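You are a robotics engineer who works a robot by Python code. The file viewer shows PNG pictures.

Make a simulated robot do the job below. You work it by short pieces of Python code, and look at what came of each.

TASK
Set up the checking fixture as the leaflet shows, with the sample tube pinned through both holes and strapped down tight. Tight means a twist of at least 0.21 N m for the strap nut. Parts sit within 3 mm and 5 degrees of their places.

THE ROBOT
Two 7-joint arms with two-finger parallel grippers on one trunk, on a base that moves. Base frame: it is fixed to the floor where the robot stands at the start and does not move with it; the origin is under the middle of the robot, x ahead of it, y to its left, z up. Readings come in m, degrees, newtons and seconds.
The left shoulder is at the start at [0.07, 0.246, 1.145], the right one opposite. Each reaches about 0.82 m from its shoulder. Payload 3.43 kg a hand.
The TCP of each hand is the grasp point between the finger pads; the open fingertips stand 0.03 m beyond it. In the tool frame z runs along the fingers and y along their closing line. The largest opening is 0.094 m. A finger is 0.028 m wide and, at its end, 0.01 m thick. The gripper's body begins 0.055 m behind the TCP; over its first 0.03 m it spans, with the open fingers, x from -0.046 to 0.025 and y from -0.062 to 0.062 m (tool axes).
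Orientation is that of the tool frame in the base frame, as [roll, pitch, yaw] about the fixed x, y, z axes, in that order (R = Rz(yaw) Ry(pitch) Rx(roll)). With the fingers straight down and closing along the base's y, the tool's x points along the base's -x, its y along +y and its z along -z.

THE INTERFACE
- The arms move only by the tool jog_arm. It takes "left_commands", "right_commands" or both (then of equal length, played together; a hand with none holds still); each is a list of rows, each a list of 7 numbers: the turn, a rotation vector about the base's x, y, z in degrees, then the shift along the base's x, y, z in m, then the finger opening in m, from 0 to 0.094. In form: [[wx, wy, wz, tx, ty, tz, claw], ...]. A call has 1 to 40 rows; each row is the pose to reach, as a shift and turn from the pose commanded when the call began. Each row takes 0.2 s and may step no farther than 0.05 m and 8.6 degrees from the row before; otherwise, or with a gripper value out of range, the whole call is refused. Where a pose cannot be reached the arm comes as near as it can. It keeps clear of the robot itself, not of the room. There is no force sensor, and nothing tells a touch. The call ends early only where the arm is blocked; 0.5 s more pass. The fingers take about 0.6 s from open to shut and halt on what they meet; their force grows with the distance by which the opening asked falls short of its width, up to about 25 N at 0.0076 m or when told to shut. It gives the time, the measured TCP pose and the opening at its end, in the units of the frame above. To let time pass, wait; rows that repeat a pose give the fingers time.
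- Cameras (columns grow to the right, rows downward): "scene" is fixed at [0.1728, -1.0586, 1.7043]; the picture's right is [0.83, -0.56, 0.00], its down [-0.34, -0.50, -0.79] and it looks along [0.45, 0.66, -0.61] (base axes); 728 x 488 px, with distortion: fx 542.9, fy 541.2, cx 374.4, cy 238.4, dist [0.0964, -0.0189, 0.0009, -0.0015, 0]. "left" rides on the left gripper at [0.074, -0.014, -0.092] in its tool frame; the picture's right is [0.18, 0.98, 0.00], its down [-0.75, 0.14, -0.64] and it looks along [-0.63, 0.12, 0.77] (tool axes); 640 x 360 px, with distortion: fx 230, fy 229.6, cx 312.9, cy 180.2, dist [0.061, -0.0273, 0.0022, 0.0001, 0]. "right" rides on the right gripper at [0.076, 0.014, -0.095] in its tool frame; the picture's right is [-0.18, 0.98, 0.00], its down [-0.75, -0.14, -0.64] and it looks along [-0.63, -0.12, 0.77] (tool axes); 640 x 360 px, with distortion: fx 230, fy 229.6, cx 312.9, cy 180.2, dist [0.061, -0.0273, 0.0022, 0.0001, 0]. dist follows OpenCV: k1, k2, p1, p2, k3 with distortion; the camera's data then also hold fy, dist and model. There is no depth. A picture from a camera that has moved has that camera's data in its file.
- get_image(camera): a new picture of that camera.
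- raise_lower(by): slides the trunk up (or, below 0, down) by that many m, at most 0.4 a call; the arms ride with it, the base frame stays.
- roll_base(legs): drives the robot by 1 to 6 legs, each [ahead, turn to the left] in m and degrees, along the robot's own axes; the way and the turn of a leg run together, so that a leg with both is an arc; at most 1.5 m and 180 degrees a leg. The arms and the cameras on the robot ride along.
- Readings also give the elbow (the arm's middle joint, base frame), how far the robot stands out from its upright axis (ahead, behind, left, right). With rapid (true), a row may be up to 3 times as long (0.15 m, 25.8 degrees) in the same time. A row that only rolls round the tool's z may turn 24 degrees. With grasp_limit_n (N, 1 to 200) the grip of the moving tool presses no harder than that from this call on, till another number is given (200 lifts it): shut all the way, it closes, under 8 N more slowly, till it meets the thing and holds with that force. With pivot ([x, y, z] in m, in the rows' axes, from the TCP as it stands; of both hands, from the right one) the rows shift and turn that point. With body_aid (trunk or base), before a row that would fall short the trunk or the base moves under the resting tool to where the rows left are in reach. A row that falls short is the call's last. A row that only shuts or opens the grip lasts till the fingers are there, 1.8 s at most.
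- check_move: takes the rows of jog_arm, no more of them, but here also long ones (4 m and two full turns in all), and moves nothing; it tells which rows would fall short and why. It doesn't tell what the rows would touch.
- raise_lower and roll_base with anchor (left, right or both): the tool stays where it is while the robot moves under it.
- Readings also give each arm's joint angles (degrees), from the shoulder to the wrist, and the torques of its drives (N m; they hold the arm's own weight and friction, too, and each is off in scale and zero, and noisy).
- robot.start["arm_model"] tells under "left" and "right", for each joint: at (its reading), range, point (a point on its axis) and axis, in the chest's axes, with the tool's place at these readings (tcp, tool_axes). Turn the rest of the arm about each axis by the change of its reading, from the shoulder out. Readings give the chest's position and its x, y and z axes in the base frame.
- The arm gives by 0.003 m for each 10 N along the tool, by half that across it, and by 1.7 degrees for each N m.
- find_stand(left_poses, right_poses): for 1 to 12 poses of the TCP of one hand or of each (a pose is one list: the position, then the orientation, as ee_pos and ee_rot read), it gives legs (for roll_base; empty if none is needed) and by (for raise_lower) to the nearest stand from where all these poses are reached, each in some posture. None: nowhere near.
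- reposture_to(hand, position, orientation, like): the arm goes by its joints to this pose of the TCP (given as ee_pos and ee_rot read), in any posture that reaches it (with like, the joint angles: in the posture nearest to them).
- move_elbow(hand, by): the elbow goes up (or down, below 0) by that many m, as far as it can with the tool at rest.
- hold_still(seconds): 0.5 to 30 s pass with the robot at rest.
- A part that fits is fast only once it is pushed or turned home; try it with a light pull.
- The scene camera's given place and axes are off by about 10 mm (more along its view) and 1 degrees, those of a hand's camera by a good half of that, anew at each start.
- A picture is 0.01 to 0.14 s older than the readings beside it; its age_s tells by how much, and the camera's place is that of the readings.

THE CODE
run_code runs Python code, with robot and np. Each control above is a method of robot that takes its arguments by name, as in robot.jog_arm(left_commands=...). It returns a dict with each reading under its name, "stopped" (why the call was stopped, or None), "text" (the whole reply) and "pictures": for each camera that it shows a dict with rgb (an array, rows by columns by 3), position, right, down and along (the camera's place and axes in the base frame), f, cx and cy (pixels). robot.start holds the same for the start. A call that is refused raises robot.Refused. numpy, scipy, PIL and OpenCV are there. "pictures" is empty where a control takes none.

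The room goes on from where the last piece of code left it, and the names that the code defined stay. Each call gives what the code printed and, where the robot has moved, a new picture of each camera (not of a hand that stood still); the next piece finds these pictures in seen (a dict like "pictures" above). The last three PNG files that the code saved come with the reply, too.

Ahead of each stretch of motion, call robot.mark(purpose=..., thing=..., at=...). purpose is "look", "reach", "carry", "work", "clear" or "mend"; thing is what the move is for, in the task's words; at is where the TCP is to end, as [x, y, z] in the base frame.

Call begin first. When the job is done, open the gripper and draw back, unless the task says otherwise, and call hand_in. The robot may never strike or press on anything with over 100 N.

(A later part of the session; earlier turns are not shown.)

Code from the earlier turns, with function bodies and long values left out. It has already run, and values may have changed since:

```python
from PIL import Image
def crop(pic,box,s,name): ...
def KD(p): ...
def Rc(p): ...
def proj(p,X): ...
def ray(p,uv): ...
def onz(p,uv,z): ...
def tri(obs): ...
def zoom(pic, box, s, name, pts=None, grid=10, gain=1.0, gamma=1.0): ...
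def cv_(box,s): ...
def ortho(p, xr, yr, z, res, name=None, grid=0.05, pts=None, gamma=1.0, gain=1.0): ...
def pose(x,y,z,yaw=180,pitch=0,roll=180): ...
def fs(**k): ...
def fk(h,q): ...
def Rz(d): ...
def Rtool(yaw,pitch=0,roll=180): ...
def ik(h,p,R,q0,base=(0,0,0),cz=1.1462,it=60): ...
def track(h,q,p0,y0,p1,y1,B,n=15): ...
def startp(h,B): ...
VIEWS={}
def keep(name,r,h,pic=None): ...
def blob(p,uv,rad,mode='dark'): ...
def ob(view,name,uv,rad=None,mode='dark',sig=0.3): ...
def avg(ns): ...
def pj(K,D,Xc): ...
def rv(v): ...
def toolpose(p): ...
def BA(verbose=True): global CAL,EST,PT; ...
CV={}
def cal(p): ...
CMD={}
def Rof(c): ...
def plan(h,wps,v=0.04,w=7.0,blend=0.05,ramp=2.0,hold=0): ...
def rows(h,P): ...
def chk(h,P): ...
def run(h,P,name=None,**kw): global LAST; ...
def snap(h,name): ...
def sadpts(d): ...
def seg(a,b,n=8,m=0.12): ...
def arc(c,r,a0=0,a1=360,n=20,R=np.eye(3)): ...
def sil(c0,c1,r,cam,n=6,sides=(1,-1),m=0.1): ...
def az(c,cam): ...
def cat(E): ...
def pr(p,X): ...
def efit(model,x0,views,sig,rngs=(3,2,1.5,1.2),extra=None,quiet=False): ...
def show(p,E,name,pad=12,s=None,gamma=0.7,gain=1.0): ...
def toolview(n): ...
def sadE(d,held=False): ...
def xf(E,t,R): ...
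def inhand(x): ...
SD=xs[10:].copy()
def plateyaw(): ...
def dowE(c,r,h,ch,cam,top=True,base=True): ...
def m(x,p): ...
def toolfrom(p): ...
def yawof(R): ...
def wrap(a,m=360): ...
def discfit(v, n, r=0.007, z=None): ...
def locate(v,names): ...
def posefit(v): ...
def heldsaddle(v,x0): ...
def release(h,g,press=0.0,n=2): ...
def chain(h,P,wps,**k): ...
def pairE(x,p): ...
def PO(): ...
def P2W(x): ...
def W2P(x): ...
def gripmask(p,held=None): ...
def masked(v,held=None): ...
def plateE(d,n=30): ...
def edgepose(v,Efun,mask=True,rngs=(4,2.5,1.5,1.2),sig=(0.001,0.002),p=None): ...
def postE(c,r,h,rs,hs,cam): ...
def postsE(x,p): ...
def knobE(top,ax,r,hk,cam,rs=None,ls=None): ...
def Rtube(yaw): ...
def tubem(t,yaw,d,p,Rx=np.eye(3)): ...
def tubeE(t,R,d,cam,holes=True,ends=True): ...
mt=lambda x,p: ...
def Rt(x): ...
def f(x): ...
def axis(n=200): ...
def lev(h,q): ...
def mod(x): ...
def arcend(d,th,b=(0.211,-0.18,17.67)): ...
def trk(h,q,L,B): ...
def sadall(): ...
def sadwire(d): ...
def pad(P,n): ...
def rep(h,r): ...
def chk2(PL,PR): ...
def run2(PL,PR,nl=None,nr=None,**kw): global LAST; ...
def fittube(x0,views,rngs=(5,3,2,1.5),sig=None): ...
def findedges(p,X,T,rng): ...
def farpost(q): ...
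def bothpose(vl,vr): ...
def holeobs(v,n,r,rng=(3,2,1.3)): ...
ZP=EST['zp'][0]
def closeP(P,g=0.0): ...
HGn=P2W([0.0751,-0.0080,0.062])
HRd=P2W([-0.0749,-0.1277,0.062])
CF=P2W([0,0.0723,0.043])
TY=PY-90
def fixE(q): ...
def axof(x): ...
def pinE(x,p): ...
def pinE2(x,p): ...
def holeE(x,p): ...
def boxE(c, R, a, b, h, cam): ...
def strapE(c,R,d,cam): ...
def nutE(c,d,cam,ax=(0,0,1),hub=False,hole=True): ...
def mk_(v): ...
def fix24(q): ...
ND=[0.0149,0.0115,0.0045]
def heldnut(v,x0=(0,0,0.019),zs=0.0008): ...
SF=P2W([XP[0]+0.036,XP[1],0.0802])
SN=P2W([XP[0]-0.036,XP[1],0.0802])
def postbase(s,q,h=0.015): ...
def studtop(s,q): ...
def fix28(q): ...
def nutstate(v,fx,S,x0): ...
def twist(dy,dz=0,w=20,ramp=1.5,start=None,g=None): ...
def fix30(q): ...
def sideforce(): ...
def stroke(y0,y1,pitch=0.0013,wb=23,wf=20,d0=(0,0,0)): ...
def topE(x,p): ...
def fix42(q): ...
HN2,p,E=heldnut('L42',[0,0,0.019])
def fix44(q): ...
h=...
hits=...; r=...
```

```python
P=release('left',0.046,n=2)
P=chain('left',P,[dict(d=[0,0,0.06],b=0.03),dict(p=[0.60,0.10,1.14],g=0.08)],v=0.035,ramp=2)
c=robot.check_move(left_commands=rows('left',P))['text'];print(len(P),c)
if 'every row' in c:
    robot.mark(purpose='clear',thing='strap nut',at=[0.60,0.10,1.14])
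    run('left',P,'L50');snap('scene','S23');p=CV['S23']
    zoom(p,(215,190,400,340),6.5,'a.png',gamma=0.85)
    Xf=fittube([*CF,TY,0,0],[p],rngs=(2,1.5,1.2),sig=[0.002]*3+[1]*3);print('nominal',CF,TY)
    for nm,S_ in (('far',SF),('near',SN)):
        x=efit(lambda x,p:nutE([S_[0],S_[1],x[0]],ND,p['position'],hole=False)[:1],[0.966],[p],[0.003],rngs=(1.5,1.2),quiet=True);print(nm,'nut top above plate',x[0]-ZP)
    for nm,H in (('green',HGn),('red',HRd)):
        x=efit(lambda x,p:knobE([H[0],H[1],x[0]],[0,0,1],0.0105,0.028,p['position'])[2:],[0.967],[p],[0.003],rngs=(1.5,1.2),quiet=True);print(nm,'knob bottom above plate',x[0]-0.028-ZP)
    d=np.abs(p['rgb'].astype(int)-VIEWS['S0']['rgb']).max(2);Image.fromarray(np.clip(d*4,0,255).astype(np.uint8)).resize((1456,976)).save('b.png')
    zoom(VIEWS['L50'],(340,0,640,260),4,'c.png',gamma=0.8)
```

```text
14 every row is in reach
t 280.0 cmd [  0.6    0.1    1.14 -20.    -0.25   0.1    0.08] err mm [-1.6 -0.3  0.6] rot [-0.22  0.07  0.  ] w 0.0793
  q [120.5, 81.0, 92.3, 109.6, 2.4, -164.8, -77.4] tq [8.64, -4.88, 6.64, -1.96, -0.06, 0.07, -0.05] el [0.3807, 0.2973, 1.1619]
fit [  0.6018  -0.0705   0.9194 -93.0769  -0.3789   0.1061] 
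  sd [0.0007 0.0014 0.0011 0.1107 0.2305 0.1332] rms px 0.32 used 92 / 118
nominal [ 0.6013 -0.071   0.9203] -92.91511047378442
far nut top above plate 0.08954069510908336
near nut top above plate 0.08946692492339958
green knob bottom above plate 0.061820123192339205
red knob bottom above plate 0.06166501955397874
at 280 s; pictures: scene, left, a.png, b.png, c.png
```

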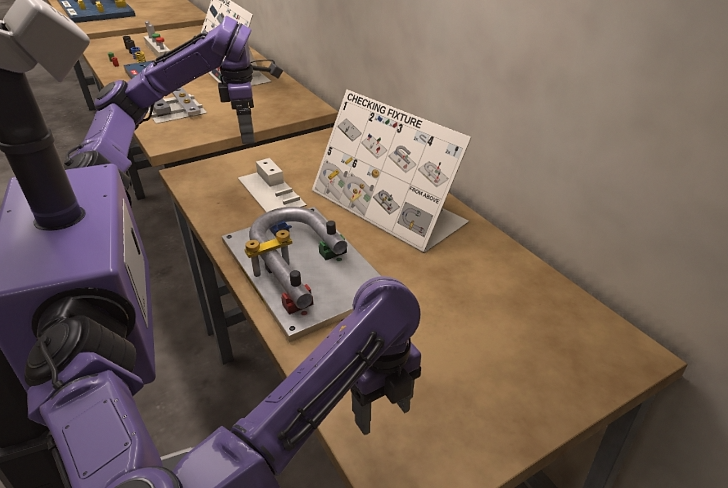

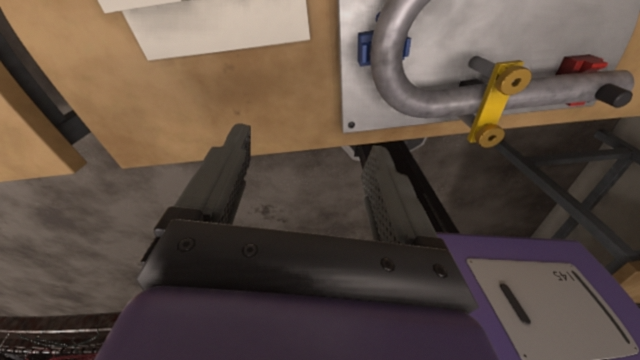

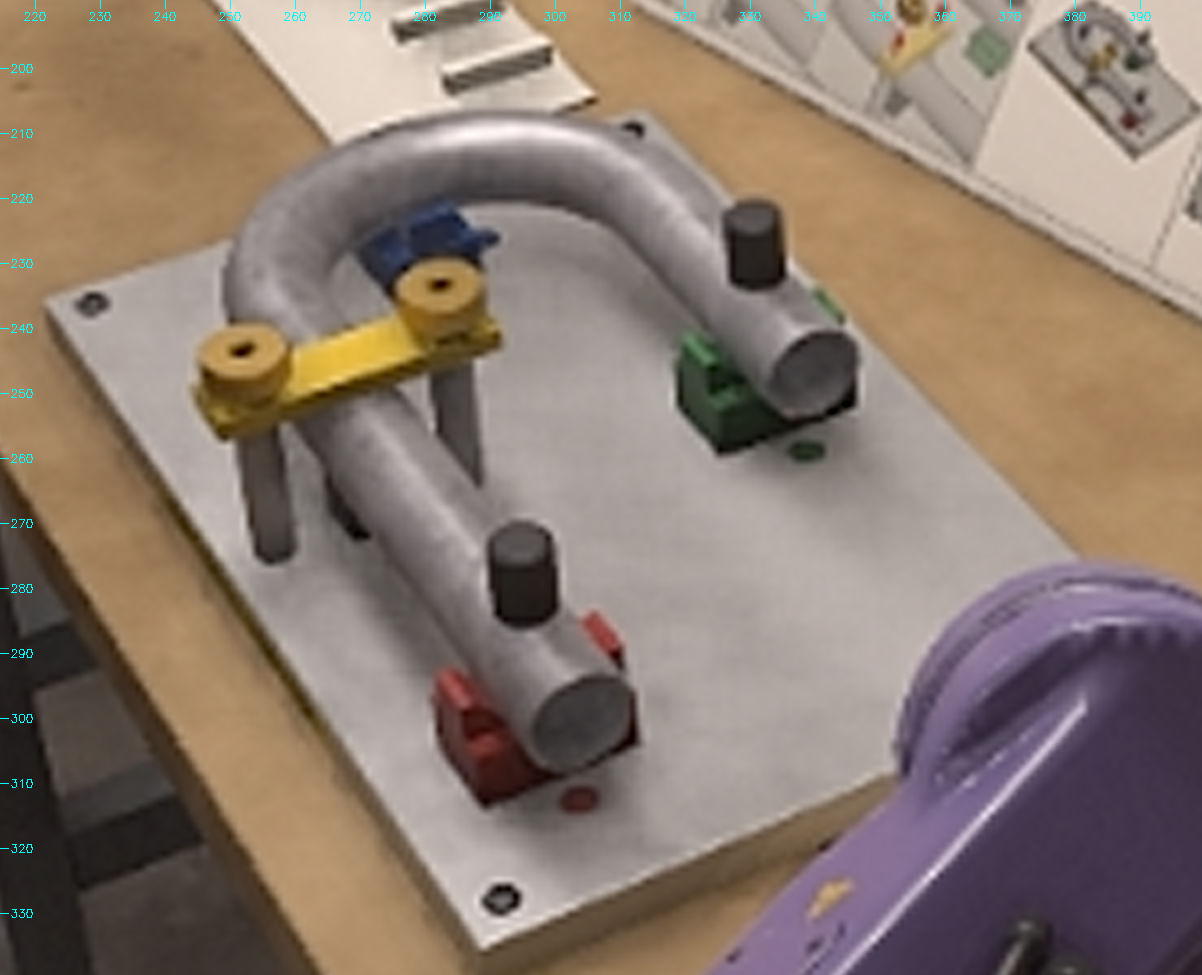

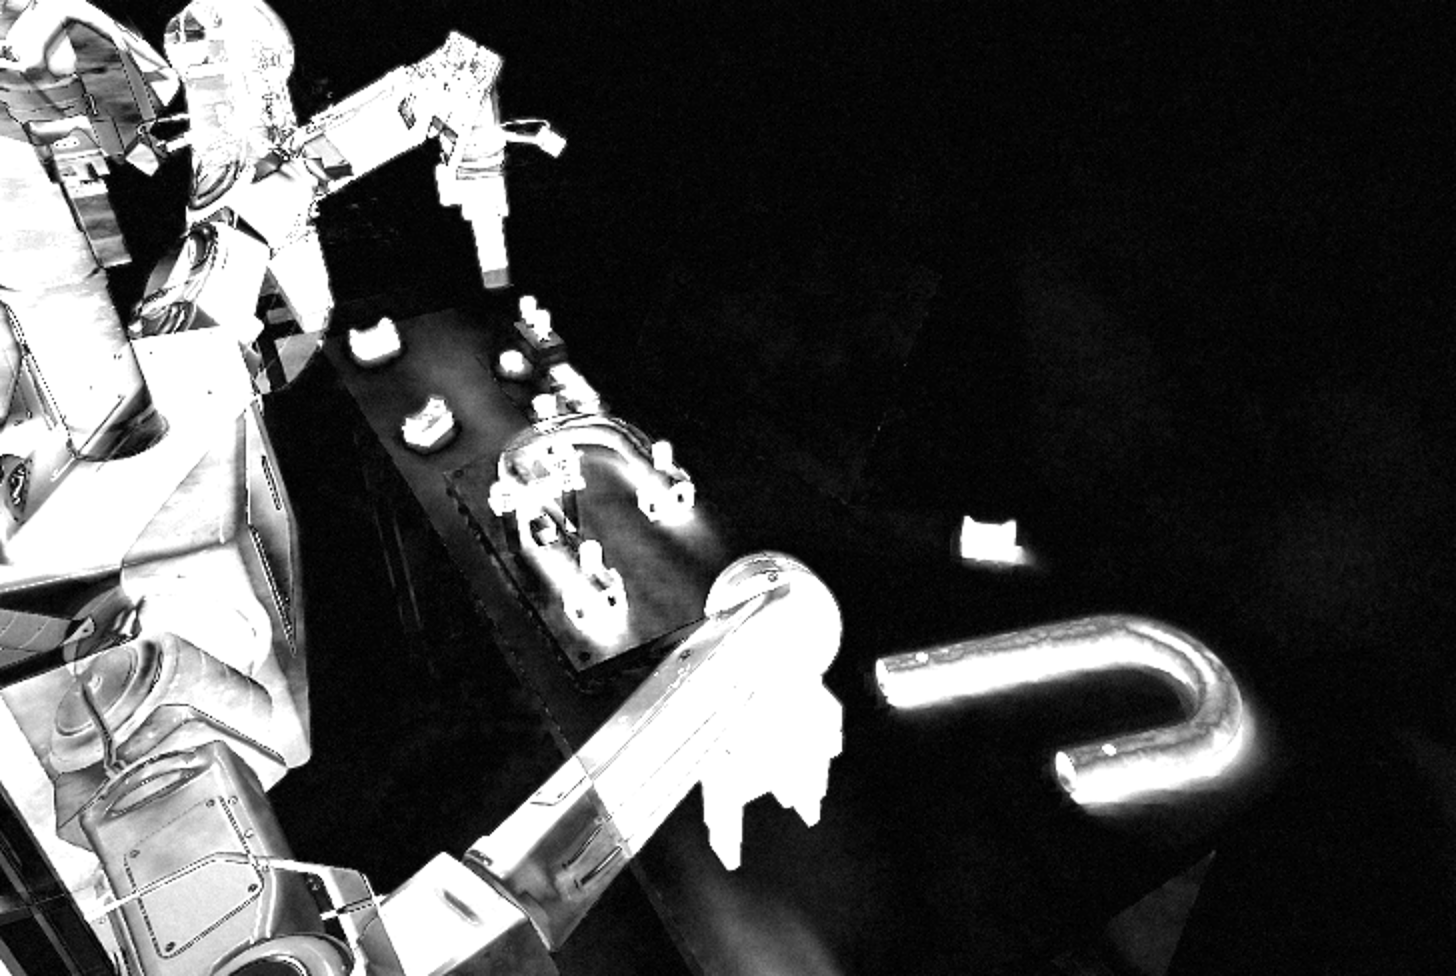

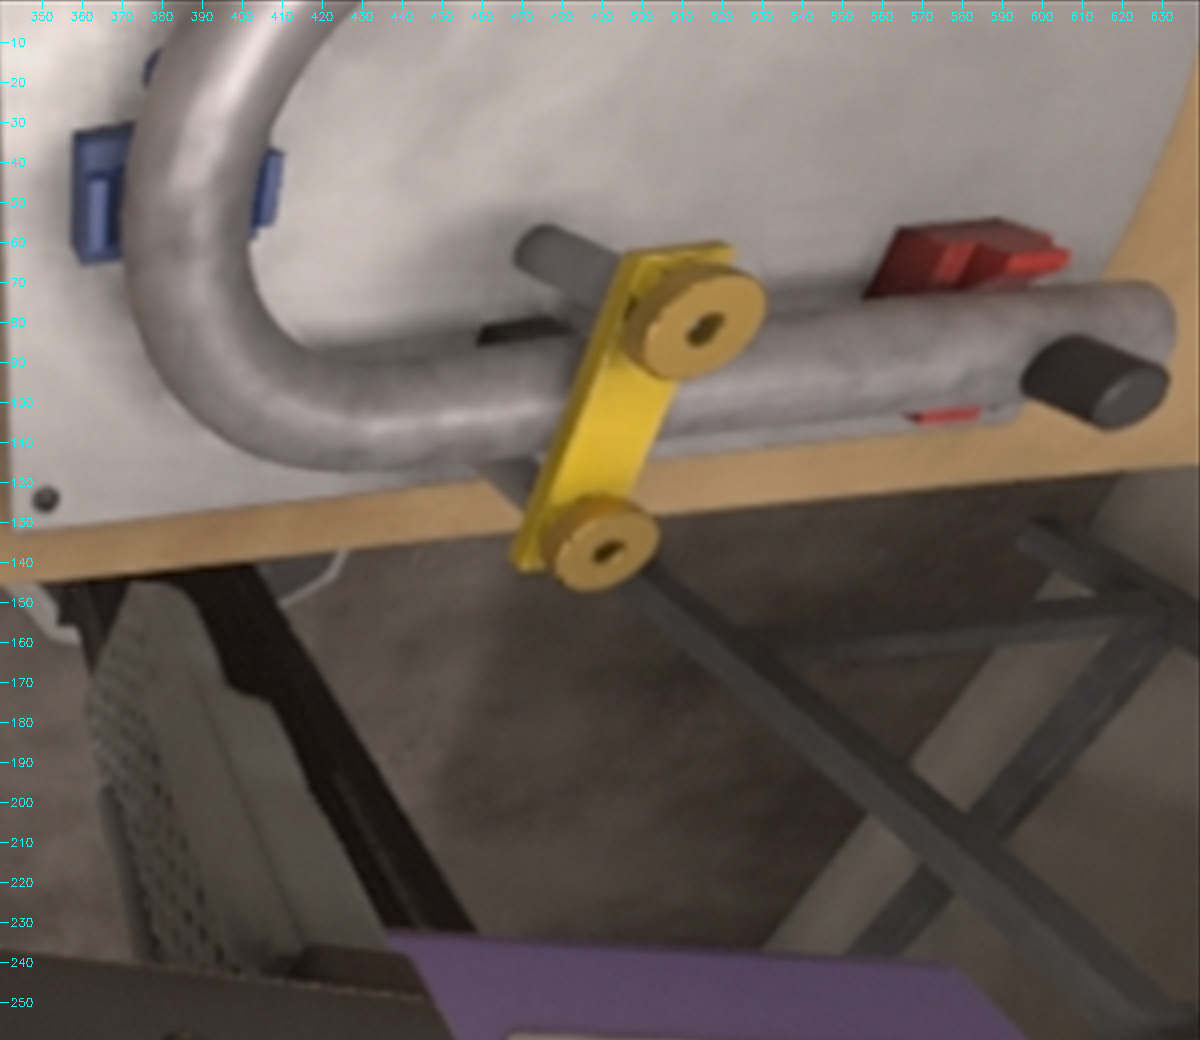

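Request:
hand_in()

```text
Handed in.
```

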